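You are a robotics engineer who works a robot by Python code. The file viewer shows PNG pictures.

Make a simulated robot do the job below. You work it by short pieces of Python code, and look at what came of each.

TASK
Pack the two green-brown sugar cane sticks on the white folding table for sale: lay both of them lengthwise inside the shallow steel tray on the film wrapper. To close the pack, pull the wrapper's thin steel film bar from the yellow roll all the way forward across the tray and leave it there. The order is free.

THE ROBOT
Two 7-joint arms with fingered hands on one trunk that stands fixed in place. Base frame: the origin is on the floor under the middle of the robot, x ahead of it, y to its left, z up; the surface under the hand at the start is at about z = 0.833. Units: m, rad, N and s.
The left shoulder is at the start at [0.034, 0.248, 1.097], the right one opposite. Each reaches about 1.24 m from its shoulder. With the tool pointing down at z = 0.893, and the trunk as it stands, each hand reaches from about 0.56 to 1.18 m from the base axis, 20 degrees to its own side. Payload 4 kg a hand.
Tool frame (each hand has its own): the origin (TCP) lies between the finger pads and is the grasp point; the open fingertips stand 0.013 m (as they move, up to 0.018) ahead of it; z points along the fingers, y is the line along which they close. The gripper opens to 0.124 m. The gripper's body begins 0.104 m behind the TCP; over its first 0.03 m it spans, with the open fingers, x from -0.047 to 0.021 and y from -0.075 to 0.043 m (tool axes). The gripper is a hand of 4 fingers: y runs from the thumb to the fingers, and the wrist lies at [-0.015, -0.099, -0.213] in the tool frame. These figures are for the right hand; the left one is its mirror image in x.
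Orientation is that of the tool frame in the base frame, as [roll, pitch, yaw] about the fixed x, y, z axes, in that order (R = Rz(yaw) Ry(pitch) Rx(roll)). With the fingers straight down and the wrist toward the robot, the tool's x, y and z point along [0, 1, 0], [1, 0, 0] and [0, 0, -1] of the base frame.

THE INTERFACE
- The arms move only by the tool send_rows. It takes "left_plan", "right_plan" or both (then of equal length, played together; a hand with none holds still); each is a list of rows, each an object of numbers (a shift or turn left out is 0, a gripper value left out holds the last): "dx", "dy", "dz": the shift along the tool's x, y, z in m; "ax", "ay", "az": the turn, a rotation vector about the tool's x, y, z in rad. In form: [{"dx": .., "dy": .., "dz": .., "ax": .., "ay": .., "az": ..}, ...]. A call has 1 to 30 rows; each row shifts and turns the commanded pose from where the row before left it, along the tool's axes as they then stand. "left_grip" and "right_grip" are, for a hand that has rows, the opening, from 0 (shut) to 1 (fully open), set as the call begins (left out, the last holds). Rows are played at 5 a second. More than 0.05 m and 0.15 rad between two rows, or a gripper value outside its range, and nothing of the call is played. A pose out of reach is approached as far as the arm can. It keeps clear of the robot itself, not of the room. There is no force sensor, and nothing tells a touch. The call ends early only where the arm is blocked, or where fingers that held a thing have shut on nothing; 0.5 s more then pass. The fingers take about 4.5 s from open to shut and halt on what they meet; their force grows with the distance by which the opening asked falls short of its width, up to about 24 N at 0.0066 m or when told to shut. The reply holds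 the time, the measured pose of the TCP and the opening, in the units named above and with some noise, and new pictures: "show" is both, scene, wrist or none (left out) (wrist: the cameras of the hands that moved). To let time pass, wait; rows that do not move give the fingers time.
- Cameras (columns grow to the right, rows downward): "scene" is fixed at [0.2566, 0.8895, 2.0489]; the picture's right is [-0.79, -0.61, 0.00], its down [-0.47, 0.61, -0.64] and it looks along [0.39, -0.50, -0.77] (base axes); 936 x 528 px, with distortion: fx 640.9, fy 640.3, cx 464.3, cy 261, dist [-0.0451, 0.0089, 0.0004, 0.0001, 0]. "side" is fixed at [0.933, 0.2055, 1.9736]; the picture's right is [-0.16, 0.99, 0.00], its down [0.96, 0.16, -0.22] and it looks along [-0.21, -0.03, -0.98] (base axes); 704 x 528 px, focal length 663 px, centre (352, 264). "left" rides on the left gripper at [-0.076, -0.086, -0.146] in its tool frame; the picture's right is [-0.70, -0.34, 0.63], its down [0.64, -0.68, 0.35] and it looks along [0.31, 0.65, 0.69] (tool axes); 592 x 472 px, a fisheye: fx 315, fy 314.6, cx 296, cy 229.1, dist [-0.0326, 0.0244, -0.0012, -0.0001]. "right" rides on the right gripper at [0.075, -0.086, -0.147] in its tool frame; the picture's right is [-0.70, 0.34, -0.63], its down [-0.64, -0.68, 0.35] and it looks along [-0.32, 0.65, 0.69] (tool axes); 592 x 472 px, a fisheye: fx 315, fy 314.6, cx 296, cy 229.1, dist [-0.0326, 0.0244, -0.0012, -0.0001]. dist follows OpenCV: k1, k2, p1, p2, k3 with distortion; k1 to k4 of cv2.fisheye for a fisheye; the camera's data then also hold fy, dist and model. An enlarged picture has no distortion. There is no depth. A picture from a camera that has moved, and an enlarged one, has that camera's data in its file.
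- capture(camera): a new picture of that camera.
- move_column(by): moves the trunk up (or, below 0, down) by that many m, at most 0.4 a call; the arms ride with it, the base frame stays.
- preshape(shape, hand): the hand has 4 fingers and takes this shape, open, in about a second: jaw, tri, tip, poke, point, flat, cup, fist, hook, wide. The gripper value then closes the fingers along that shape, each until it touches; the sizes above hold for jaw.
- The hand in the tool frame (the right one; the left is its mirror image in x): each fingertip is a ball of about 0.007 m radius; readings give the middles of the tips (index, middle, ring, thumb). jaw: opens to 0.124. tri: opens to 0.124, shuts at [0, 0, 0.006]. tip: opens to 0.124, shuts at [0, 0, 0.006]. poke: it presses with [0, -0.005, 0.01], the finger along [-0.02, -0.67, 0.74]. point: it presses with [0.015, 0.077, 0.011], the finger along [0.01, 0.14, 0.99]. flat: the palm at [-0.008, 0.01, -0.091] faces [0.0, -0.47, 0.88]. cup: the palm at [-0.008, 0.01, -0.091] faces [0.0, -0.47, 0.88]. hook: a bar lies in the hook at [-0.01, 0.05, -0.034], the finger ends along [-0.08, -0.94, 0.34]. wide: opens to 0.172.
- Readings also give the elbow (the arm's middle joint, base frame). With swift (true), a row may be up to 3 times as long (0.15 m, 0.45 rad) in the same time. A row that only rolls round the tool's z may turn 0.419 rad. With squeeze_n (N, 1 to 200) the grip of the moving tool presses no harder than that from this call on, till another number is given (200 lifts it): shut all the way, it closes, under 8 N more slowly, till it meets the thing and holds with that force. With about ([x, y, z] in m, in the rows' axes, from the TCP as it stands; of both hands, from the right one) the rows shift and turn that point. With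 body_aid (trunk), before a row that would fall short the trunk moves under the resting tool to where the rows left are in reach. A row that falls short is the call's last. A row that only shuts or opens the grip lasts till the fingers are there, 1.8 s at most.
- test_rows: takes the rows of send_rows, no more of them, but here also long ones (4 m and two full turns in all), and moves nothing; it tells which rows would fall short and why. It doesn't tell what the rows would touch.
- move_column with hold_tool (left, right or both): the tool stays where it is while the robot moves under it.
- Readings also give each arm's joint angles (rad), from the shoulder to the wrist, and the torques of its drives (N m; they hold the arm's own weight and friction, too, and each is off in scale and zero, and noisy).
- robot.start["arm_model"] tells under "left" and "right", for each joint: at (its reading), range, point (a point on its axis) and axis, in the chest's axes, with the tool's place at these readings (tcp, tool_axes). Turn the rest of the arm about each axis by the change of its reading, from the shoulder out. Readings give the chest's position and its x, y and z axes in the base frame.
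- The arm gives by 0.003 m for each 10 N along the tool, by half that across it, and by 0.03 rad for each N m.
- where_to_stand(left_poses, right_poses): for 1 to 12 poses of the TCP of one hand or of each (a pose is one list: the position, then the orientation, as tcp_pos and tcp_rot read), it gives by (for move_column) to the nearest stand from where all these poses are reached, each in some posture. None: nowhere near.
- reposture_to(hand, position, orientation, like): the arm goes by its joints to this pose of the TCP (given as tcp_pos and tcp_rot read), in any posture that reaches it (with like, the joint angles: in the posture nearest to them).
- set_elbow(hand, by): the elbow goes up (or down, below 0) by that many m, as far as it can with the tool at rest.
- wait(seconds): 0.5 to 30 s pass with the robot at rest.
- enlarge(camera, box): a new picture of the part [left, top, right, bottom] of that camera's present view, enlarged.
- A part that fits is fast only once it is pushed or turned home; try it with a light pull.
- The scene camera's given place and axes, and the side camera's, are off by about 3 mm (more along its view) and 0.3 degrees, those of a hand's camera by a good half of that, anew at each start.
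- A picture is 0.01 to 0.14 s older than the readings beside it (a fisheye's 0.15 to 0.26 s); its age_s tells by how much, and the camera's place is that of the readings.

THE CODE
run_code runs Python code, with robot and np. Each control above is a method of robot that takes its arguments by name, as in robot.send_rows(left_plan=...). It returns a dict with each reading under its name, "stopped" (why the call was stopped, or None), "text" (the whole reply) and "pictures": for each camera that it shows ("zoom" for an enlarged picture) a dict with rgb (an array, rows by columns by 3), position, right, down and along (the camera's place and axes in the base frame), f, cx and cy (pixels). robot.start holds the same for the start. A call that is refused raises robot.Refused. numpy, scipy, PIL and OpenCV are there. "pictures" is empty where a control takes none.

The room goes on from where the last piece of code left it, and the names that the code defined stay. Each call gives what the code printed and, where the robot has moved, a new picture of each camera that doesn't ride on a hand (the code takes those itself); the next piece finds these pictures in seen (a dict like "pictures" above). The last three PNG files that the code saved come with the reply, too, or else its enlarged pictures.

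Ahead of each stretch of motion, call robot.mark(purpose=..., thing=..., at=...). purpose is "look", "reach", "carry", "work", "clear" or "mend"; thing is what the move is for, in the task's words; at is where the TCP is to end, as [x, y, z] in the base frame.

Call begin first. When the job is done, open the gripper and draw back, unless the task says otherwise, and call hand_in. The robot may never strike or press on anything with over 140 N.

Request:
begin()

```text
The code runs in /workdir/runs/start0.
clock: 0.0
left_tcp_pos: [0.7081, 0.393, 1.1443]
left_tcp_rot: [-3.14, 0.001, 1.572]
left_grip_width: 0.1237
left_shape: jaw
left_fingertips: [[-0.0078, 0.0685, 0.0053], [0.0091, 0.0689, 0.0048], [0.0261, 0.0705, -0.0003], [-0.0005, -0.0685, 0.0006]]
left_joint angles: [1.351, 0.894, -0.518, 1.888, 1.08, -1.89, 0.604]
left_joint torques: [33.88, 8.47, 12.93, 4.51, 0.03, 0.68, 0.06]
left_elbow: [0.3654, 0.6387, 1.0159]
right_tcp_pos: [0.7696, -0.1418, 1.2131]
right_tcp_rot: [-3.141, 0.002, 1.57]
right_grip_width: 0.124
right_shape: jaw
right_fingertips: [[0.0081, 0.0692, 0.0046], [-0.0092, 0.0688, 0.0059], [-0.0253, 0.0699, -0.0005], [-0.0001, -0.0692, 0.0008]]
right_joint angles: [1.862, 0.621, -1.131, 1.691, -1.937, 1.754, -2.19]
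right_joint torques: [43.86, -1.79, 12.44, -4.74, -0.94, 0.03, -0.39]
right_elbow: [0.467, -0.5235, 1.1905]
trunk travel left (down, up): [-0.258, 0.219]
chest position: [0.0002, 0.0016, 1.0999]
chest axes: [[0.9926, -0.0004, -0.1216], [0.0002, 1.0, -0.0013], [0.1216, 0.0013, 0.9926]]
at 0 s; pictures: scene, side
```

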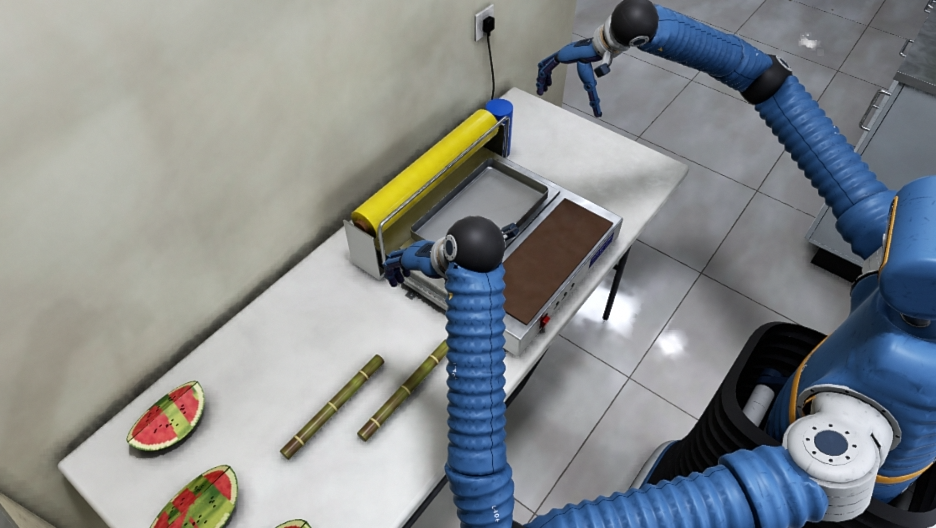

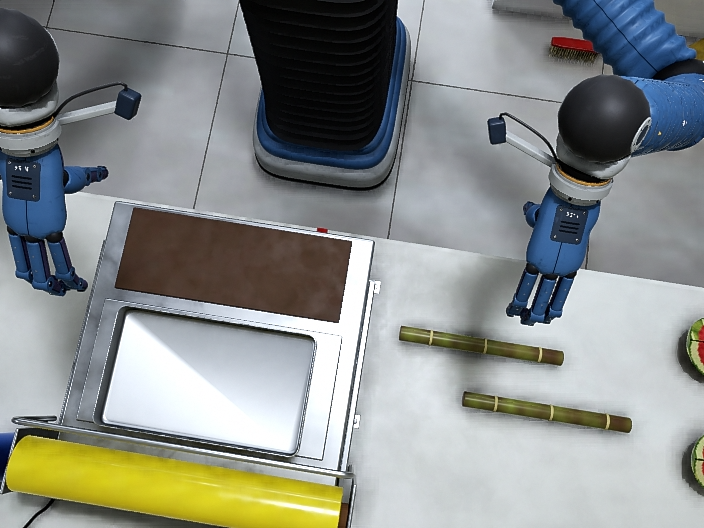

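```python
print(robot.start.keys())
for k,v in robot.start.items():
    if k not in ('pictures','text'): print(k, v)
for k,p in robot.start['pictures'].items():
    print(k, {a:(b if a!='rgb' else b.shape) for a,b in p.items()})
z1=robot.enlarge(camera='scene', box=[330,80,640,370])
z2=robot.enlarge(camera='side', box=[0,190,400,528])
print(z1['text'])
print({a:(b if a!='rgb' else b.shape) for a,b in z1['pictures']['zoom'].items()})
```

```text
dict_keys(['stopped', 'text', 'clock', 'left_tcp_pos', 'left_tcp_rot', 'left_grip_width', 'left_shape', 'left_fingertips', 'left_joint angles', 'left_joint torques', 'left_elbow', 'right_tcp_pos', 'right_tcp_rot', 'right_grip_width', 'right_shape', 'right_fingertips', 'right_joint angles', 'right_joint torques', 'right_elbow', 'trunk travel left (down, up)', 'chest position', 'chest axes', 'pictures', 'arm_model'])
stopped None
clock 0.0
left_tcp_pos [0.7081, 0.393, 1.1443]
left_tcp_rot [-3.14, 0.001, 1.572]
left_grip_width 0.1237
left_shape jaw
left_fingertips [[-0.0078, 0.0685, 0.0053], [0.0091, 0.0689, 0.0048], [0.0261, 0.0705, -0.0003], [-0.0005, -0.0685, 0.0006]]
left_joint angles [1.351, 0.894, -0.518, 1.888, 1.08, -1.89, 0.604]
left_joint torques [33.88, 8.47, 12.93, 4.51, 0.03, 0.68, 0.06]
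left_elbow [0.3654, 0.6387, 1.0159]
right_tcp_pos [0.7696, -0.1418, 1.2131]
right_tcp_rot [-3.141, 0.002, 1.57]
right_grip_width 0.124
right_shape jaw
right_fingertips [[0.0081, 0.0692, 0.0046], [-0.0092, 0.0688, 0.0059], [-0.0253, 0.0699, -0.0005], [-0.0001, -0.0692, 0.0008]]
right_joint angles [1.862, 0.621, -1.131, 1.691, -1.937, 1.754, -2.19]
right_joint torques [43.86, -1.79, 12.44, -4.74, -0.94, 0.03, -0.39]
right_elbow [0.467, -0.5235, 1.1905]
trunk travel left (down, up) [-0.258, 0.219]
chest position [0.0002, 0.0016, 1.0999]
chest axes [[0.9926, -0.0004, -0.1216], [0.0002, 1.0, -0.0013], [0.1216, 0.0013, 0.9926]]
arm_model {'left': {'at': [1.35123, 0.89326, -0.51836, 1.88932, 1.08018, -1.88949, 0.60301], 'range': [[-1.15192, 2.96706], [-0.40143, 2.56563], [-2.56563, 2.56563], [0.03491, 2.51327], [-2.86234, 2.86234], [-2.00713, 2.00713], [-3.00197, 3.00197]], 'point': [[0.0336, 0.1613, 0.0017], [0.0336, 0.2466, 0.0018], [0.1291, 0.3682, -0.0188], [0.3726, 0.6405, -0.0389], [0.4527, 0.5811, 0.0835], [0.5643, 0.4049, 0.3346], [0.6026, 0.4049, 0.2952]], 'axis': [[0.0002, -1.0, -0.0013], [0.2123, -0.0012, 0.9772], [-0.6124, -0.7794, 0.1321], [0.5562, -0.5436, -0.6286], [-0.3417, 0.5399, -0.7693], [-0.4062, -0.823, -0.3972], [-0.6978, -0.0014, 0.7163]], 'slides': [False, False, False, False, False, False, False], 'tcp': [0.6894, 0.3902, 0.1355], 'tool_axes': [[-0.0001, 1.0, 0.0018], [0.992, -0.0001, 0.1262], [0.1262, 0.0018, -0.992]]}, 'right': {'at': [1.86262, 0.62116, -1.13097, 1.69192, -1.93679, 1.75371, -2.18969], 'range': [[-1.15192, 2.96706], [-0.40143, 2.56563], [-2.56563, 2.56563], [0.03491, 2.51327], [-2.86234, 2.86234], [-2.00713, 2.00713], [-3.00197, 3.00197]], 'point': [[0.0336, -0.1642, 0.0013], [0.0336, -0.2495, 0.0011], [0.1549, -0.3403, 0.0382], [0.4518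, -0.5254, 0.1452], [0.525, -0.4203, 0.2377], [0.617, -0.1592, 0.4105], [0.6554, -0.1591, 0.3711]], 'axis': [[0.0002, -1.0, -0.0013], [0.2931, 0.0013, -0.9561], [0.7776, -0.5822, 0.2376], [-0.502, -0.3473, 0.7921], [0.2819, 0.8001, 0.5295], [-0.5838, 0.581, -0.5671], [0.6975, 0.0013, -0.7166]], 'slides': [False, False, False, False, False, False, False], 'tcp': [0.7421, -0.1438, 0.2115], 'tool_axes': [[-0.0002, 1.0, 0.0016], [0.9921, 0.0, 0.1257], [0.1257, 0.0016, -0.9921]]}}
scene {'position': array([0.2566, 0.8895, 2.0489]), 'right': array([-0.7895, -0.6137,  0.    ]), 'down': array([-0.4734,  0.609 , -0.6365]), 'along': array([ 0.3906, -0.5025, -0.7713]), 'f': 640.9, 'cx': 464.3, 'cy': 261.0, 'fy': 640.3, 'dist': array([-0.0451,  0.0089,  0.0004,  0.0001,  0.    ]), 'model': 'radial', 'age_s': 0.042, 'rgb': (528, 936, 3)}
right {'position': array([ 0.6835, -0.0662,  1.359 ]), 'right': array([ 0.3373, -0.6952,  0.6348]), 'down': array([-0.6829, -0.6448, -0.3432]), 'along': array([ 0.6479, -0.3177, -0.6922]), 'f': 315.0, 'cx': 296.0, 'cy': 229.1, 'fy': 314.6, 'dist': array([-0.0326,  0.0244, -0.0012, -0.0001]), 'model': 'fisheye', 'age_s': 0.168, 'rgb': (472, 592, 3)}
left {'position': array([0.6206, 0.3166, 1.2906]), 'right': array([-0.3374, -0.6969, -0.6328]), 'down': array([-0.6817,  0.6445, -0.3465]), 'along': array([ 0.6493,  0.3145, -0.6925]), 'f': 315.0, 'cx': 296.0, 'cy': 229.1, 'fy': 314.6, 'dist': array([-0.0326,  0.0244, -0.0012, -0.0001]), 'model': 'fisheye', 'age_s': 0.176, 'rgb': (472, 592, 3)}
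side {'position': array([0.933 , 0.2055, 1.9736]), 'right': array([-0.1597,  0.9872,  0.    ]), 'down': array([ 0.9639,  0.1559, -0.2158]), 'along': array([-0.2131, -0.0345, -0.9764]), 'f': 663.3, 'cx': 352.0, 'cy': 264.0, 'age_s': 0.023, 'rgb': (528, 704, 3)}
1.80 times; it has an f, cx and cy of its own
{'position': array([0.2566, 0.8895, 2.0489]), 'right': array([-0.7895, -0.6137,  0.    ]), 'down': array([-0.4734,  0.609 , -0.6365]), 'along': array([ 0.3906, -0.5025, -0.7713]), 'f': 1153.4, 'cx': 430.2, 'cy': 328.4, 'age_s': 0.042, 'rgb': (526, 936, 3)}
at 0 s; pictures: 002_zoom.png, 003_zoom.png
```

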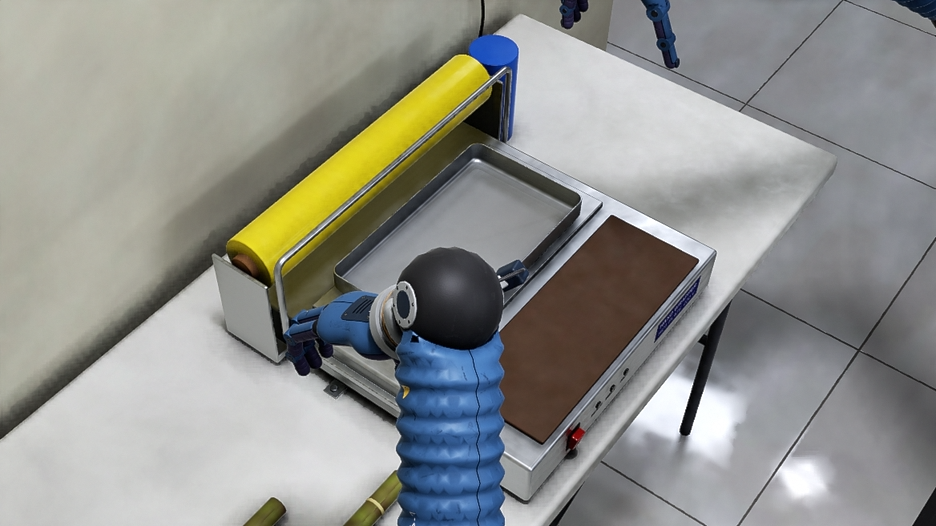

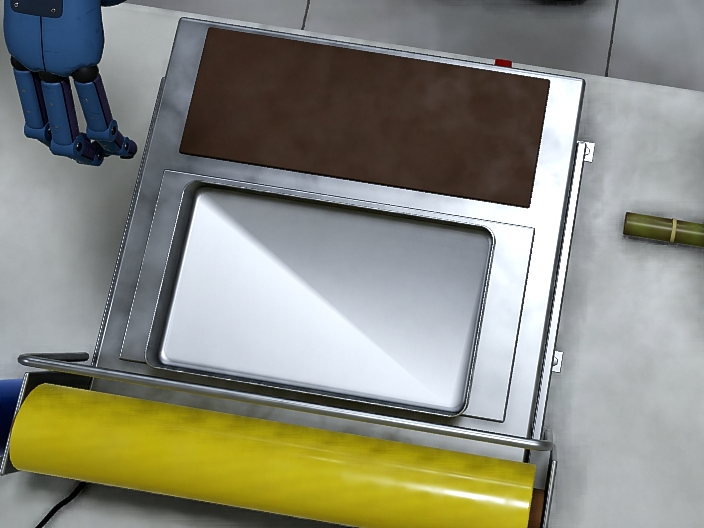

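```python
from PIL import Image
import cv2
Z={}
def zoom(name,cam,box):
    r=robot.enlarge(camera=cam, box=box); Z[name]=r['pictures']['zoom']; return Z[name]
def save(p,name,s=1):
    im=Image.fromarray(p['rgb'] if isinstance(p,dict) else p)
    if s!=1: im=im.resize((int(im.width*s),int(im.height*s)),Image.LANCZOS)
    im.save(name+'.png')
save(robot.start['pictures']['left'],'l0',1.6)
save(robot.start['pictures']['right'],'r0',1.6)
save(zoom('a','scene',[340,190,470,320]),'a')
```

```text
at 0 s; pictures: l0.png, r0.png, a.png
```

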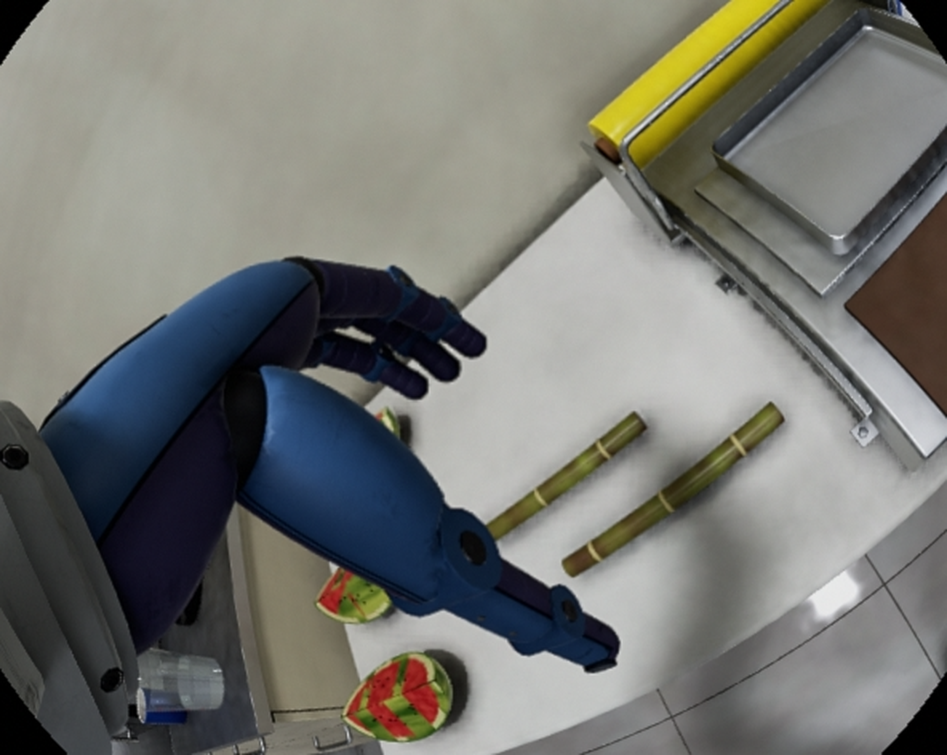

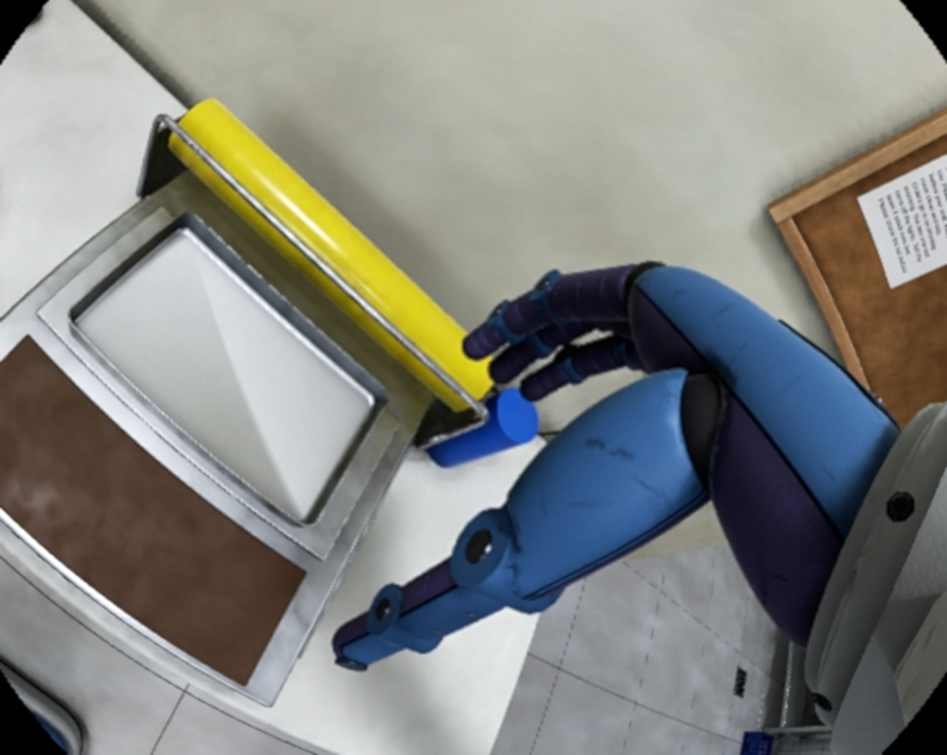

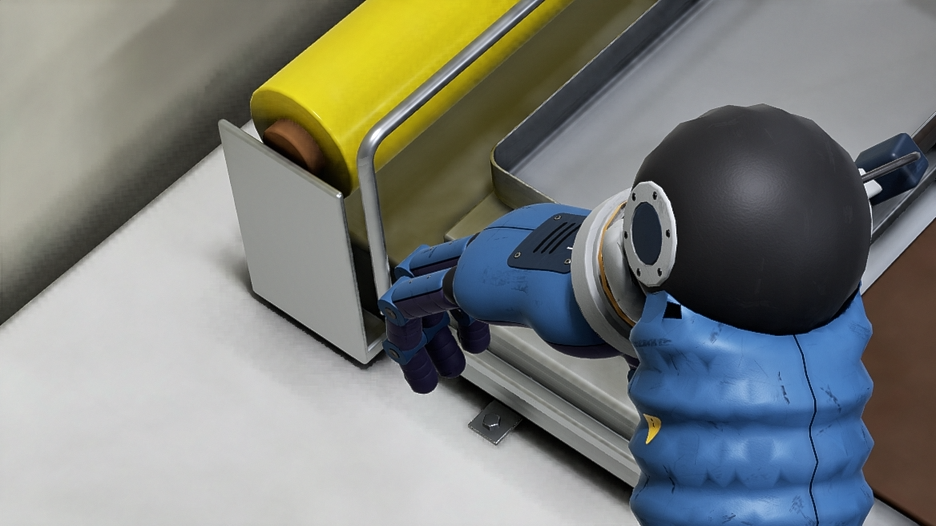

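```python
save(zoom('b','scene',[440,85,560,185]),'b')
save(zoom('c','side',[290,400,410,528]),'c')
save(zoom('d','side',[0,380,120,500]),'d')
```

```text
at 0 s; pictures: b.png, c.png, d.png
```

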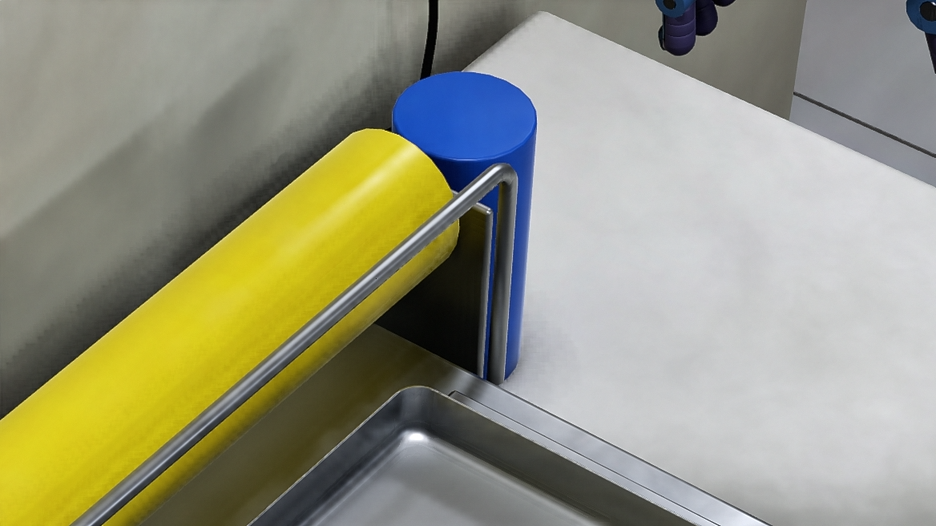

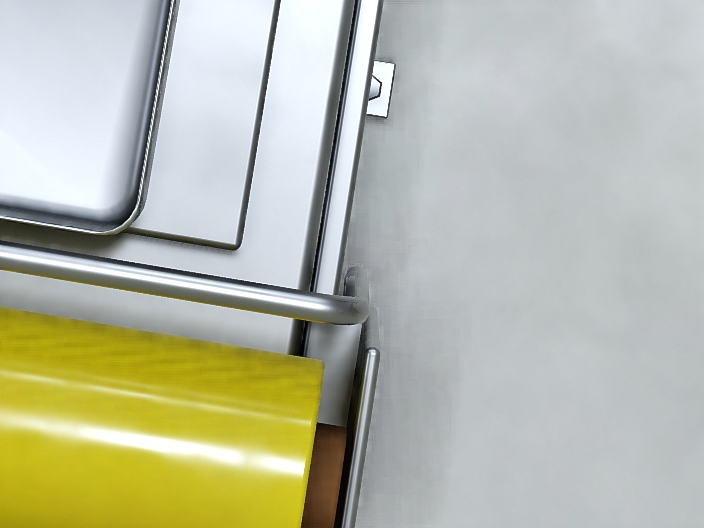

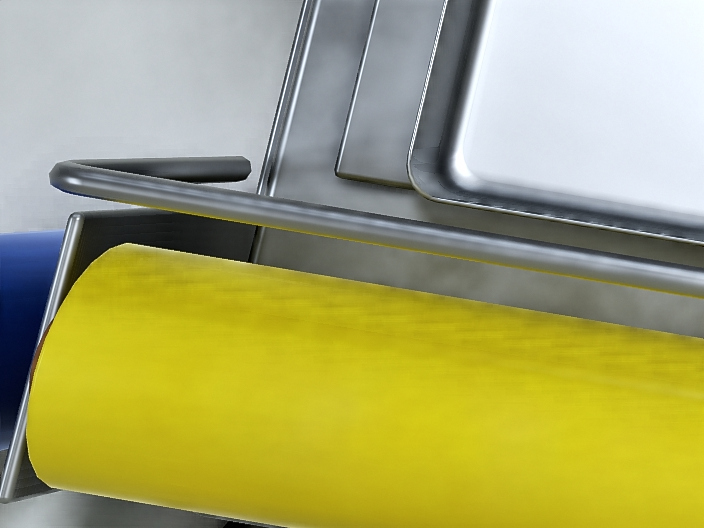

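```python
save(zoom('e','scene',[260,330,470,470]),'e')
save(zoom('f','side',[385,290,645,470]),'f')
save(zoom('g','left',[350,60,592,300]),'g')
```

```text
at 0 s; pictures: e.png, f.png, g.png
```

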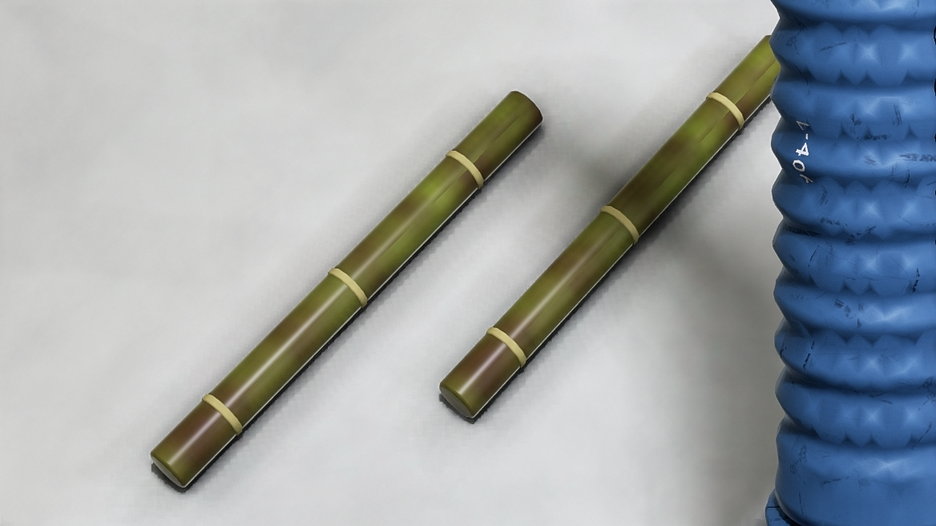

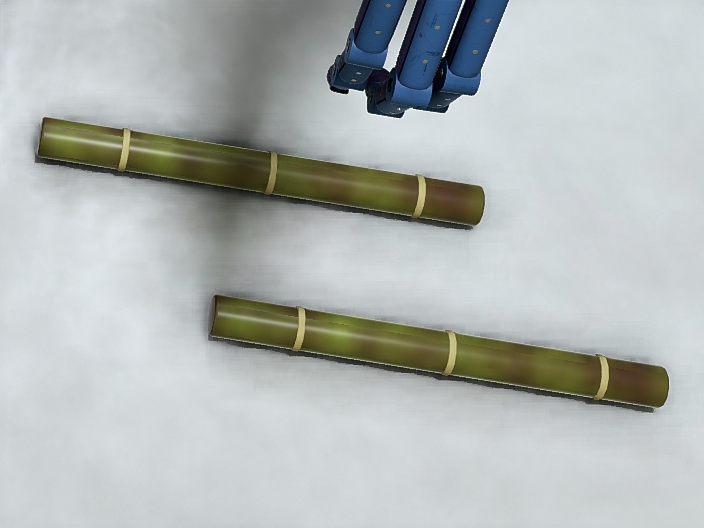

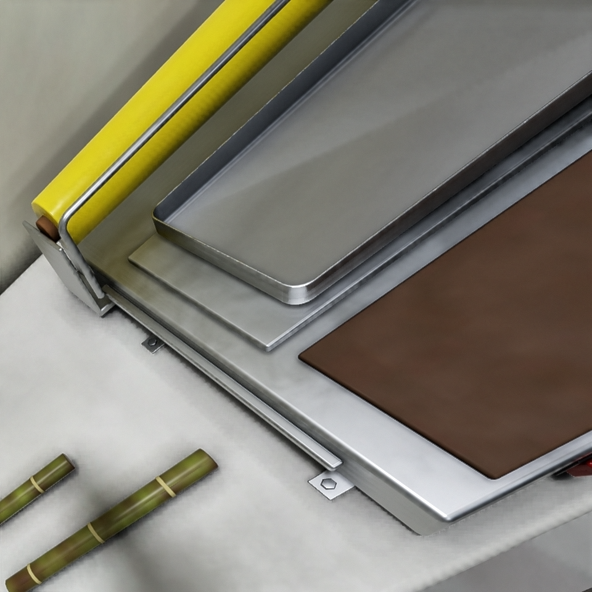

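```python
from scipy.spatial.transform import Rotation as Rot
np.set_printoptions(precision=4,suppress=True)
Z['z1']=z1['pictures']['zoom']; Z['z2']=z2['pictures']['zoom']
for k in ['scene','side','left','right']: Z[k+'0']=robot.start['pictures'][k]
def ray(p,u,v):
    f=p['f']; fy=p.get('fy',f)
    K=np.array([[f,0,p['cx']],[0,fy,p['cy']],[0,0,1.]])
    if 'dist' in p and p.get('model')=='fisheye':
        n=cv2.fisheye.undistortPoints(np.array([[[u,v]]],float),K,np.array(p['dist'],float))[0,0]
    elif 'dist' in p:
        n=cv2.undistortPoints(np.array([[[u,v]]],float),K,np.array(p['dist'],float))[0,0]
    else: n=[(u-p['cx'])/f,(v-p['cy'])/fy]
    d=n[0]*np.array(p['right'])+n[1]*np.array(p['down'])+np.array(p['along'])
    return np.array(p['position'],float), d/np.linalg.norm(d)
def proj(p,X):
    X=np.atleast_2d(np.array(X,float))-p['position']
    C=np.stack([X@p['right'],X@p['down'],X@p['along']],1)
    f=p['f']; fy=p.get('fy',f)
    K=np.array([[f,0,p['cx']],[0,fy,p['cy']],[0,0,1.]])
    if p.get('model')=='fisheye':
        return cv2.fisheye.projectPoints(C[None],np.zeros(3),np.zeros(3),K,np.array(p['dist'],float))[0][0]
    return cv2.projectPoints(C,np.zeros(3),np.zeros(3),K,np.array(p.get('dist',np.zeros(5)),float))[0][:,0]
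def onz(p,u,v,z):
    if isinstance(p,str): p=Z[p]
    o,d=ray(p,u,v); return o+d*(z-o[2])/d[2]
def tri(*obs):
    A=np.zeros((3,3));b=np.zeros(3);rs=[]
    for p,u,v in obs:
        if isinstance(p,str): p=Z[p]
        o,d=ray(p,u,v); M=np.eye(3)-np.outer(d,d); A+=M;b+=M@o; rs.append((o,M))
    X=np.linalg.solve(A,b)
    return X, np.array([np.linalg.norm(M@(X-o)) for o,M in rs])
print('A nodes')
print(tri(('e',726,110),('f',125,149),('g',165,486)))
print(tri(('e',620,225),('f',271,173),('g',96,533)))
print(tri(('e',506,347),('f',418,196),('g',34,574)))
print('B nodes')
print(tri(('e',464,170),('f',299,329),('g',37,485)))
print(tri(('e',347,288),('f',449,353)))
print(tri(('e',222,414),('f',600,377)))
print('bar')
print(tri(('a',366,140),('c',360,311),('g',63,220)))
print(tri(('b',508,168),('d',55,175)))
print('brown pad')
print(tri(('z1',611,215),('z2',180,153),('right0',305/1.6,572/1.6)))
print(tri(('z1',698,260),('z2',209,28),('right0',246/1.6,686/1.6)))
print(tri(('z1',542,444),('z2',549,80),('g',495,479)))
print(tri(('z2',531,207),('g',299,356),('right0',29/1.6,335/1.6)))
print('plate')
print(tri(('z1',602,202),('z2',164,171)))
print(tri(('g',268,346),('z2',534,228)))
print(tri(('g',129,258),('z2',503,420)))
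print('tray rim')
print(tri(('b',414,387),('d',416,193)))
print(tri(('a',492,157),('c',130,226),('g',153,212)))
print(tri(('z1',581,199),('z2',190,184)))
print(tri(('g',297,287),('z2',491,230)))
print('bolts')
print(tri(('a',492,422),('c',371,88),('g',152,343)))
print(tri(('z2',585,152),('g',329,483)))
```

```text
A nodes
(array([0.7804, 0.3263, 0.7588]), array([0.0031, 0.0015, 0.004 ]))
(array([0.7806, 0.4263, 0.7561]), array([0.0035, 0.0012, 0.0041]))
(array([0.7806, 0.5266, 0.7564]), array([0.0037, 0.0005, 0.0036]))
B nodes
(array([0.8808, 0.457 , 0.7555]), array([0.004 , 0.0011, 0.0039]))
(array([0.8813, 0.5575, 0.7609]), array([0.0016, 0.0016]))
(array([0.8809, 0.6568, 0.7615]), array([0.0018, 0.0018]))
bar
(array([1.0246, 0.2144, 0.9583]), array([0.0053, 0.0058, 0.0078]))
(array([ 1.0261, -0.2911,  0.9614]), array([0.0008, 0.0008]))
brown pad
(array([ 0.7903, -0.2361,  0.8358]), array([0.0026, 0.0025, 0.0047]))
(array([ 0.6443, -0.2369,  0.8364]), array([0.0014, 0.0013, 0.0027]))
(array([0.6421, 0.158 , 0.8322]), array([0.0034, 0.0011, 0.0041]))
(array([0.7886, 0.1568, 0.8259]), array([0.004 , 0.003 , 0.0018]))
plate
(array([ 0.8157, -0.246 ,  0.8424]), array([0.0007, 0.0007]))
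(array([0.8108, 0.166 , 0.8339]), array([0.0025, 0.0025]))
(array([1.0169, 0.1665, 0.833 ]), array([0.0025, 0.0025]))
tray rim
(array([ 1.0181, -0.2006,  0.879 ]), array([0.002, 0.002]))
(array([1.0147, 0.1249, 0.8746]), array([0.0042, 0.0037, 0.0059]))
(array([ 0.8283, -0.2023,  0.8745]), array([0.0007, 0.0007]))
(array([0.8244, 0.1232, 0.869 ]), array([0.0015, 0.0015]))
bolts
(array([0.9507, 0.2114, 0.7471]), array([0.004 , 0.0017, 0.0046]))
(array([0.7002, 0.209 , 0.7401]), array([0.0024, 0.0024]))
at 0 s; pictures: none, as the robot has not moved
```

```python
save(zoom('h','right',[60,40,200,180]),'h')
save(zoom('i','right',[200,190,350,340]),'i')
save(zoom('j','left',[350,50,480,180]),'j')
```

```text
at 0 s; pictures: h.png, i.png, j.png
```

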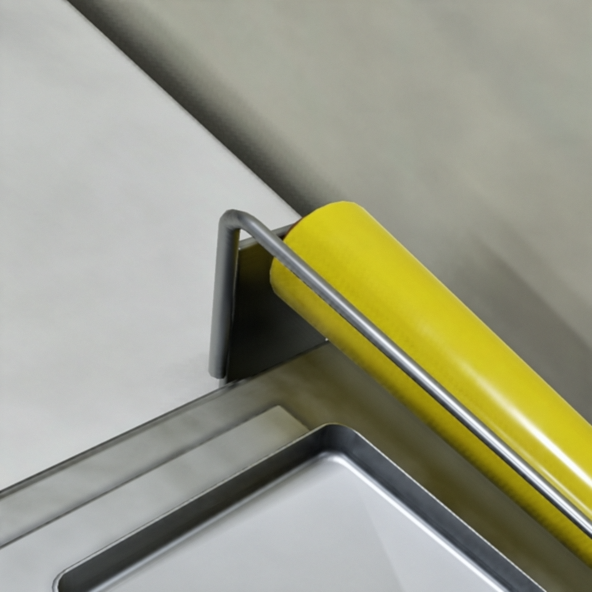

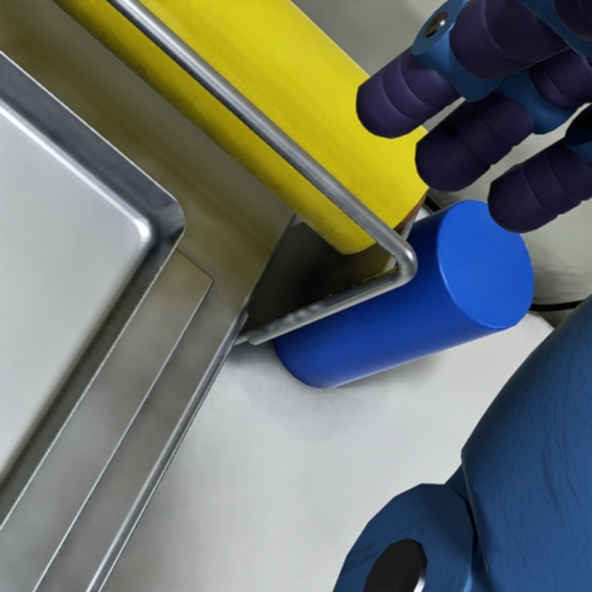

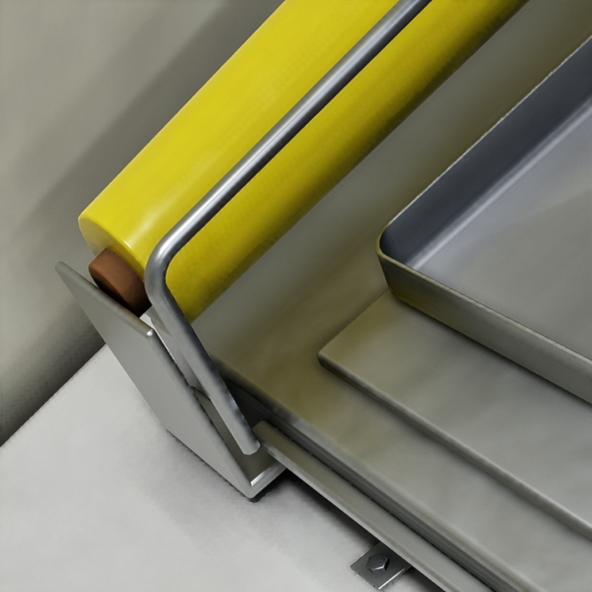

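```python
save(zoom('k','left',[300,220,500,400]),'k')
save(zoom('l','left',[480,130,592,310]),'l')
save(zoom('m','side',[280,220,420,360]),'m')
```

```text
at 0 s; pictures: k.png, l.png, m.png
```

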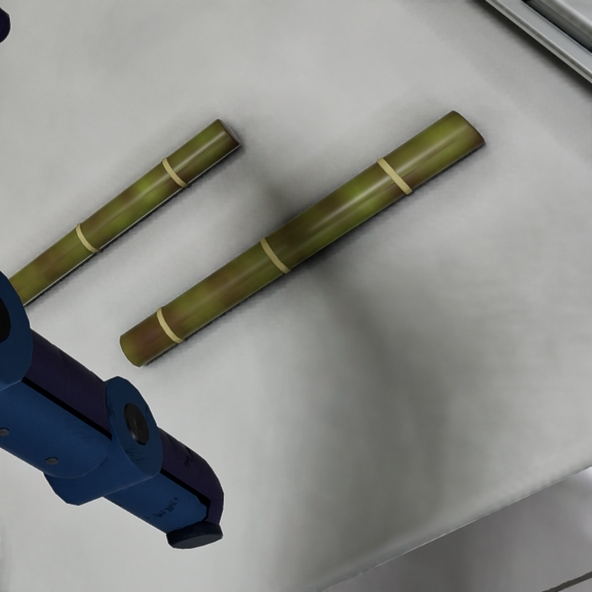

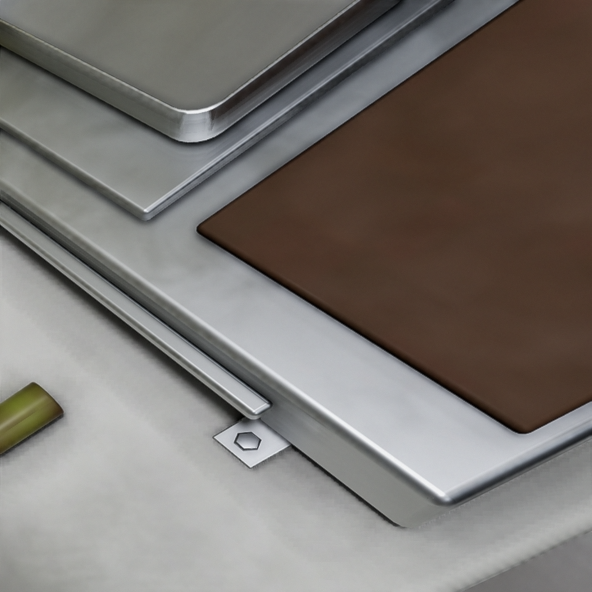

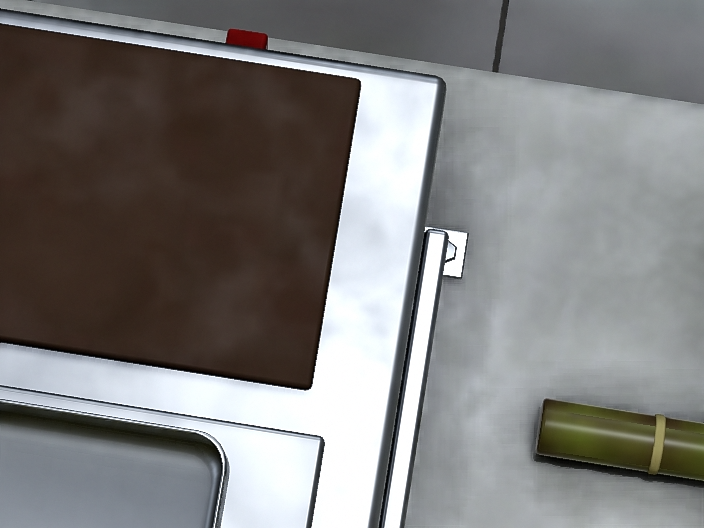

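```python
from scipy.optimize import least_squares
camof={'a':'scene','b':'scene','e':'scene','z1':'scene','scene0':'scene','c':'side','d':'side','f':'side','m':'side','z2':'side','side0':'side','g':'left','j':'left','k':'left','l':'left','left0':'left','h':'right','i':'right','right0':'right'}
P={
'A1':[('e',726,110),('f',125,149),('k',395,176),('m',657,444)],
'A2':[('e',620,225),('f',271,173),('k',275,255)],
'A3':[('e',505,348),('f',418,196),('k',170,325)],
'B1':[('e',464,170),('f',299,329),('k',175,172)],
'B2':[('e',347,288),('f',449,353),('k',89,238)],
'B3':[('e',222,414),('f',600,377)],
'barL':[('a',368,143),('c',358,311),('j',157,260),('h',233,217)],
'barR':[('b',505,172),('d',62,176),('i',408,262)],
'p1':[('z1',611,215),('z2',180,153),('right0',305/1.6,572/1.6)],
'p2':[('z1',698,260),('z2',209,28),('right0',246/1.6,686/1.6)],
'p3':[('z1',542,444),('m',360,80),('l',527,432)],
'p4':[('m',312,388),('l',198,229),('right0',29/1.6,335/1.6)],
'q1':[('z1',602,202),('z2',164,171)],
'q2':[('l',146,213),('m',323,437)],
'q3':[('j',319,352),('c',240,247),('h',279,405)],
'q4':[('i',213,281),('d',337,176),('b',453,392)],
'bolt1':[('a',492,421),('c',370,88),('j',377,562)],
'bolt2':[('m',444,251),('l',246,441)],
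'sideL':[('a',340,195),('c',374,351),('j',151,331)],
'railEnd':[('l',263,410),('m',436,231)],
'legL':[('j',251,447),('h',217,375),('c',355,273)],
'legR':[('i',252,338),('d',245,168)],
}
cams=['scene','side','left','right']
def corr(p,c):
    q=dict(p); R=Rot.from_rotvec(c[3:]).as_matrix()
    q['position']=np.array(p['position'])+c[:3]
    for k in ['right','down','along']: q[k]=R@np.array(p[k])
    return q
names=list(P)
X0=np.array([tri(*P[n])[0] for n in names])
sig={'scene':(0.003,0.005),'side':(0.003,0.005),'left':(0.002,0.004),'right':(0.002,0.004)}
def res(x):
    C=x[:24].reshape(4,6); X=x[24:].reshape(-1,3); r=[]
    for i,c in enumerate(cams): r+=list(C[i,:3]/sig[c][0])+list(C[i,3:]/sig[c][1])
    for n,Xn in zip(names,X):
        for k,u,v in P[n]:
            r+=list((proj(corr(Z[k],C[cams.index(camof[k])]),Xn)[0]-[u,v])/(3 if n[:3] in('bar','leg') else 1.5))
    D=dict(zip(names,X))
    for grp in (['A1','A2','A3'],['B1','B2','B3'],['p1','p2','p3','p4'],['q1','q2','q3','q4'],['bolt1','bolt2'],['barL','barR']):
        zs=np.array([D[g][2] for g in grp]); r+=list((zs-zs.mean())/0.0005)
    return np.array(r)
s=least_squares(res,np.r_[np.zeros(24),X0.ravel()],x_scale=0.003)
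C=dict(zip(cams,s.x[:24].reshape(4,6)))
print(C, np.sqrt(np.mean(s.fun**2)))
cov=np.linalg.inv(s.jac.T@s.jac); sd=np.sqrt(np.diag(cov))[24:].reshape(-1,3)
W=dict(zip(names,s.x[24:].reshape(-1,3)))
for n,e in zip(names,sd): print(n,W[n],e)
ZC={k:corr(Z[k],C[camof[k]]) for k in camof}
```

```text
{'scene': array([-0.0011,  0.0001, -0.0006,  0.0004,  0.0042, -0.0005]), 'side': array([-0.0007, -0.004 , -0.0008,  0.0006,  0.0008, -0.0048]), 'left': array([ 0.0015,  0.0017, -0.0019, -0.0018,  0.0008,  0.003 ]), 'right': array([-0.0007,  0.    ,  0.0025,  0.0005, -0.0007,  0.0028])} 0.4884139544642309
A1 [0.779  0.3253 0.7501] [0.002  0.0019 0.003 ]
A2 [0.7792 0.4259 0.75  ] [0.0021 0.002  0.003 ]
A3 [0.7793 0.5267 0.7499] [0.0022 0.002  0.003 ]
B1 [0.8797 0.4562 0.7493] [0.0022 0.002  0.0031]
B2 [0.8796 0.5565 0.7492] [0.0023 0.0021 0.0031]
B3 [0.8799 0.6566 0.7493] [0.0024 0.0022 0.0031]
barL [1.0232 0.2132 0.9517] [0.0021 0.0019 0.0026]
barR [ 1.0235 -0.2951  0.9516] [0.0025 0.0029 0.0027]
p1 [ 0.7881 -0.2406  0.8275] [0.0024 0.003  0.003 ]
p2 [ 0.6404 -0.2415  0.8275] [0.0024 0.003  0.003 ]
p3 [0.6399 0.1564 0.8275] [0.0019 0.002  0.003 ]
p4 [0.7878 0.1572 0.8275] [0.0019 0.002  0.003 ]
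q1 [ 0.8114 -0.2515  0.8334] [0.0025 0.0031 0.0029]
q2 [0.8101 0.1664 0.8334] [0.0019 0.0019 0.0029]
q3 [1.0174 0.1666 0.8334] [0.0022 0.002  0.0028]
q4 [ 1.0178 -0.2504  0.8333] [0.0024 0.0027 0.0029]
bolt1 [0.9495 0.2097 0.7428] [0.0022 0.002  0.0033]
bolt2 [0.6997 0.2093 0.7428] [0.002  0.002  0.0033]
sideL [1.041  0.2246 0.906 ] [0.0021 0.0019 0.0027]
railEnd [0.7005 0.2033 0.7961] [0.0019 0.002  0.0039]
legL [1.0227 0.2152 0.8044] [0.0024 0.0021 0.0037]
legR [ 1.0226 -0.2985  0.804 ] [0.0029 0.0036 0.0055]
at 0 s; pictures: none, as the robot has not moved
```

```python
def T(*obs): return tri(*[(ZC[k],u,v) for k,u,v in obs])
print('A ends',onz(ZC['f'],41,137,.75),onz(ZC['f'],481,206,.75), onz(ZC['k'],470,127,.75),onz(ZC['k'],131,351,.75), onz(ZC['e'],456,401,.75))
print('B ends',onz(ZC['f'],213,316,.75),onz(ZC['f'],662,387,.75), onz(ZC['k'],230,133,.75),onz(ZC['e'],528,108,.75), onz(ZC['e'],167,470,.75))
print('A dia',onz(ZC['f'],200,141,.75)-onz(ZC['f'],194,181,.75),'B dia',onz(ZC['f'],380,320,.75)-onz(ZC['f'],374,362,.75))
print('rim corners')
print(T(('b',414,387),('d',415,193),('i',184,217)))
print(T(('a',492,157),('c',130,226),('j',378,243),('h',332,424)))
print(T(('z1',581,199),('z2',190,184)))
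print(T(('l',197,111),('m',218,439),('h',54,585)))
for zz in (0.865,0.868):
  print('rim edges',zz)
  for k,u,v in [('c',160,100),('c',50,225),('d',428,80),('d',600,225),('m',100,415),('m',224,500),('z2',330,202)]:
    print(k,onz(ZC[k],u,v,zz))
print('floor corners', T(('b',414,437),('d',458,172),('i',145,230)), T(('h',328,457),('c',122,205)))
print('roll end top', T(('a',290,145),('j',108,272)))
for z in (0.9,0.91,0.92,0.93): print(z,onz(ZC['c'],320,361,z),onz(ZC['d'],400,289,z),onz(ZC['d'],200,512,z))
print('bar dia',onz(ZC['c'],200,274,.952)-onz(ZC['c'],196,302,.952))
print('bar line', [onz(ZC[k],u,v,.955) for k,u,v in [('c',200,288),('d',400,232),('i',250,119),('h',450,406),('j',300,113),('b',300,345),('a',460,62)]])
print('table', T(('a',469,428),('c',388,117),('j',351,567)), T(('l',250,468),('m',467,234)),T(('l',213,436),('m',462,277)))
```

```text
A ends [0.7795 0.2683 0.75  ] [0.7796 0.5688 0.75  ] [0.7785 0.2686 0.75  ] [0.7787 0.5674 0.75  ] [0.7792 0.5685 0.75  ]
B ends [0.8801 0.3984 0.75  ] [0.8798 0.6975 0.75  ] [0.8778 0.3993 0.75  ] [0.8782 0.3997 0.75  ] [0.8794 0.6987 0.75  ]
A dia [-0.0276  0.0008  0.    ] B dia [-0.0278  0.0012  0.    ]
rim corners
(array([ 1.0157, -0.2079,  0.867 ]), array([0.0014, 0.0012, 0.0008]))
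(array([1.0122, 0.1246, 0.8704]), array([0.001 , 0.0012, 0.0004, 0.0021]))
(array([ 0.8242, -0.2079,  0.8653]), array([0.0002, 0.0002]))
(array([0.8233, 0.1233, 0.8727]), array([0.0013, 0.0016, 0.0012]))
rim edges 0.865
c [0.9649 0.1276 0.865 ]
c [1.0183 0.0933 0.865 ]
d [ 0.9763 -0.2129  0.865 ]
d [ 1.0176 -0.138   0.865 ]
m [0.8191 0.0679 0.865 ]
m [0.8476 0.1285 0.865 ]
z2 [ 0.8201 -0.0547  0.865 ]
rim edges 0.868
c [0.9648 0.1278 0.868 ]
c [1.018  0.0936 0.868 ]
d [ 0.9762 -0.2118  0.868 ]
d [ 1.0173 -0.1371  0.868 ]
m [0.8194 0.0683 0.868 ]
m [0.8478 0.1287 0.868 ]
z2 [ 0.8204 -0.054   0.868 ]
floor corners (array([ 1.0085, -0.2008,  0.8427]), array([0.0008, 0.0012, 0.0011])) (array([1.0074, 0.1189, 0.8403]), array([0.0013, 0.0013]))
roll end top (array([1.0867, 0.2177, 0.9151]), array([0.0016, 0.0016]))
0.9 [1.0481 0.2052 0.9   ] [ 1.0474 -0.1924  0.9   ] [ 1.1315 -0.2434  0.9   ]
0.91 [1.047  0.2051 0.91  ] [ 1.0463 -0.1888  0.91  ] [ 1.1297 -0.2393  0.91  ]
0.92 [1.0459 0.2051 0.92  ] [ 1.0452 -0.1851  0.92  ] [ 1.1278 -0.2352  0.92  ]
0.93 [1.0448 0.2051 0.93  ] [ 1.0442 -0.1814  0.93  ] [ 1.1259 -0.231   0.93  ]
bar dia [-0.0097 -0.0002  0.    ]
bar line [array([1.0243, 0.1588, 0.955 ]), array([ 1.0233, -0.1767,  0.955 ]), array([ 1.021, -0.184,  0.955]), array([1.0211, 0.0676, 0.955 ]), array([1.0221, 0.1317, 0.955 ]), array([ 1.0214, -0.1178,  0.955 ]), array([1.0231, 0.1332, 0.955 ])]
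table (array([0.9606, 0.2195, 0.7372]), array([0.0007, 0.0005, 0.0009])) (array([0.6877, 0.2189, 0.7371]), array([0.0002, 0.0002])) (array([0.7107, 0.2194, 0.7422]), array([0.0001, 0.0001]))
at 0 s; pictures: none, as the robot has not moved
```

```python
Rdown=np.array([[0,1,0],[1,0,0],[0,0,-1.]])
last=robot.start
def pose(r=None,h='left'):
    r=r or last
    return np.array(r[h+'_tcp_pos']), Rot.from_euler('xyz',r[h+'_tcp_rot']).as_matrix()
def curve(pts,blend=0.05):
    pts=[np.array(p,float) for p in pts]; out=[pts[0]]
    bl=blend if hasattr(blend,'__len__') else [blend]*(len(pts)-2)
    for i in range(1,len(pts)-1):
        a,b,c=pts[i-1],pts[i],pts[i+1]
        la,lc=np.linalg.norm(a-b),np.linalg.norm(c-b)
        da=min(bl[i-1],la*(1 if i==1 else .5)); dc=min(bl[i-1],lc*(1 if i==len(pts)-2 else .5))
        p0=b+(a-b)*da/la; p2=b+(c-b)*dc/lc
        for t in np.linspace(0,1,25): out.append((1-t)**2*p0+2*t*(1-t)*b+t*t*p2)
    out.append(pts[-1]); return np.array(out)
def sample(cv,vmax=0.04,nr=3,nd=4):
    s=np.r_[0,np.cumsum(np.linalg.norm(np.diff(cv,axis=0),axis=1))]; L=s[-1]
    for n in range(1,200):
        w=np.array([min(1,(i+1)/(nr+1),(n-i)/(nd+1)) for i in range(n)])
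        if w.sum()*vmax>=L: break
    u=np.cumsum(w)/w.sum()
    return np.stack([np.interp(u*L,s,cv[:,k]) for k in range(3)],1),u
def plan(wps,R1=None,blend=0.05,vmax=0.04,nr=3,nd=4,start=None):
    p0,R0=start if start is not None else pose()
    ps,u=sample(curve([p0]+list(wps),blend),vmax,nr,nd)
    rv=np.zeros(3) if R1 is None else Rot.from_matrix(R0.T@R1).as_rotvec()
    rows=[];p,R=p0,R0
    for q,t in zip(ps,u):
        Rn=R0@Rot.from_rotvec(rv*t).as_matrix()
        d=R.T@(q-p); a=Rot.from_matrix(R.T@Rn).as_rotvec()
        rows.append(dict(zip(['dx','dy','dz','ax','ay','az'],map(float,np.r_[d,a])))); p,R=q,Rn
    return rows,ps
def rep(r):
    print('t',r['clock'],'stopped',r['stopped'],'pos',r['left_tcp_pos'],'rot',r['left_tcp_rot'],'w',r['left_grip_width'])
    print(' tips',r['left_fingertips']); print(' q',r['left_joint angles'],'tau',r['left_joint torques'],'elbow',r['left_elbow'])
def go(rows,**k):
    global last
    last=robot.send_rows(left_plan=rows,**k); rep(last); return last
def longrows(wps):
    p,R=pose(); rows=[]
    for q in wps:
        d=R.T@(np.array(q)-p); p=np.array(q); rows.append(dict(dx=float(d[0]),dy=float(d[1]),dz=float(d[2])))
    return rows
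seq=[[.779,.4185,.82],[.779,.4185,.757],[.779,.4185,.92],[.95,-.042,.92],[.95,-.042,.858],[.95,-.042,.92],[.88,.5485,.92],[.88,.5485,.757],[.88,.5485,.92],[.885,-.042,.92],[.885,-.042,.858],[.885,-.042,1.0],[1.023,-.02,1.0],[1.023,-.02,.954],[.70,-.02,.954],[.70,.02,1.03]]
print(robot.test_rows(left_plan=longrows(seq))['text'])
print('rail back',onz(ZC['j'],262,424,.796),onz(ZC['i'],246,313,.796))
```

```text
every row is in reach
left fingertips at the last pose, as now bent (base frame): [[0.767, 0.011, 1.026], [0.767, 0.028, 1.026], [0.768, 0.045, 1.031], [0.629, 0.019, 1.03]]
rail back [1.0377 0.2018 0.796 ] [ 1.0385 -0.2917  0.796 ]
at 0 s; pictures: scene, side
```

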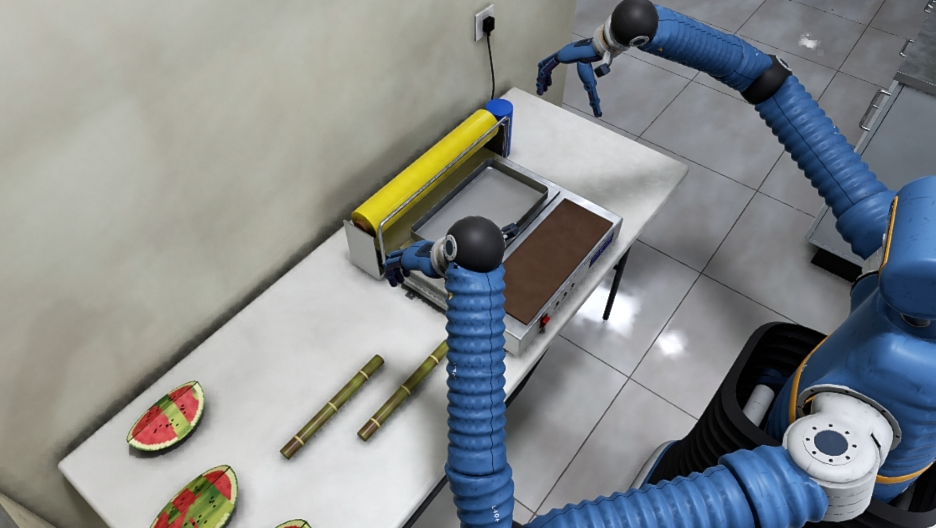

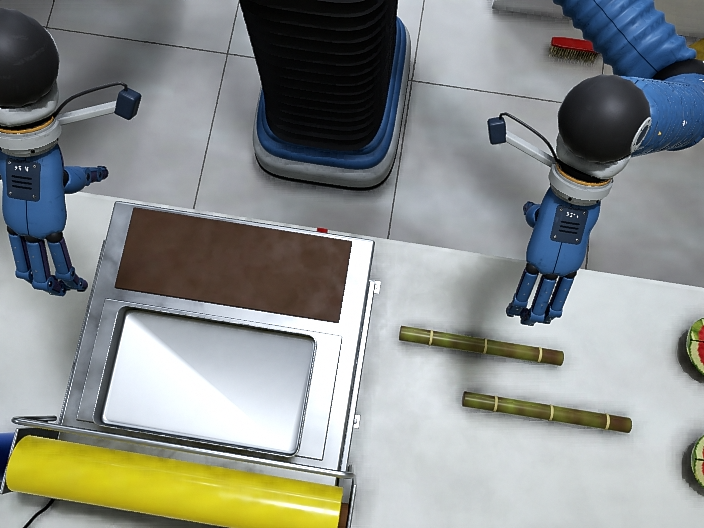

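```python
robot.mark(purpose='reach',thing='near sugar cane stick',at=[.779,.4185,.757])
rows,ps=plan([[.779,.4185,.88],[.779,.4185,.795]],Rdown,blend=0.06,vmax=0.042)
print(len(rows))
r=go(rows,left_grip=0.46,show='wrist')
w1=robot.capture(camera='left')['pictures']['left']
def overlay(p,pts,name,s=1.6,lines=()):
    im=cv2.resize(p['rgb'],None,fx=s,fy=s,interpolation=cv2.INTER_CUBIC).copy()
    for X in pts:
        u,v=(proj(p,X)[0]+.5)*s-.5; cv2.drawMarker(im,(int(round(u)),int(round(v))),(255,0,0),cv2.MARKER_CROSS,9,1)
    for a,b in lines:
        q=(proj(p,np.linspace(a,b,30))+.5)*s-.5; cv2.polylines(im,[np.round(q).astype(np.int32)],False,(255,0,255),1)
    Image.fromarray(im).save(name+'.png')
overlay(w1,[W[k] for k in ['A1','A2','A3','B1','B2','B3']]+[[.779,.2683,.75],[.779,.5685,.75]],'w1')
```

```text
13
t 3.6 stopped None pos [0.7781, 0.4194, 0.7965] rot [-3.14, 0.002, 1.572] w 0.0555
 tips [[-0.0084, 0.0358, 0.0047], [0.0095, 0.036, 0.0048], [0.0253, 0.0359, -0.0002], [-0.0001, -0.0351, 0.006]]
 q [0.866, 0.958, -0.628, 1.822, 0.833, -1.325, 0.579] tau [30.52, 19.6, 16.32, 8.59, 0.09, 0.61, 0.0] elbow [0.2691, 0.6621, 0.8866]
at 4 s; pictures: scene, side, w1.png
```

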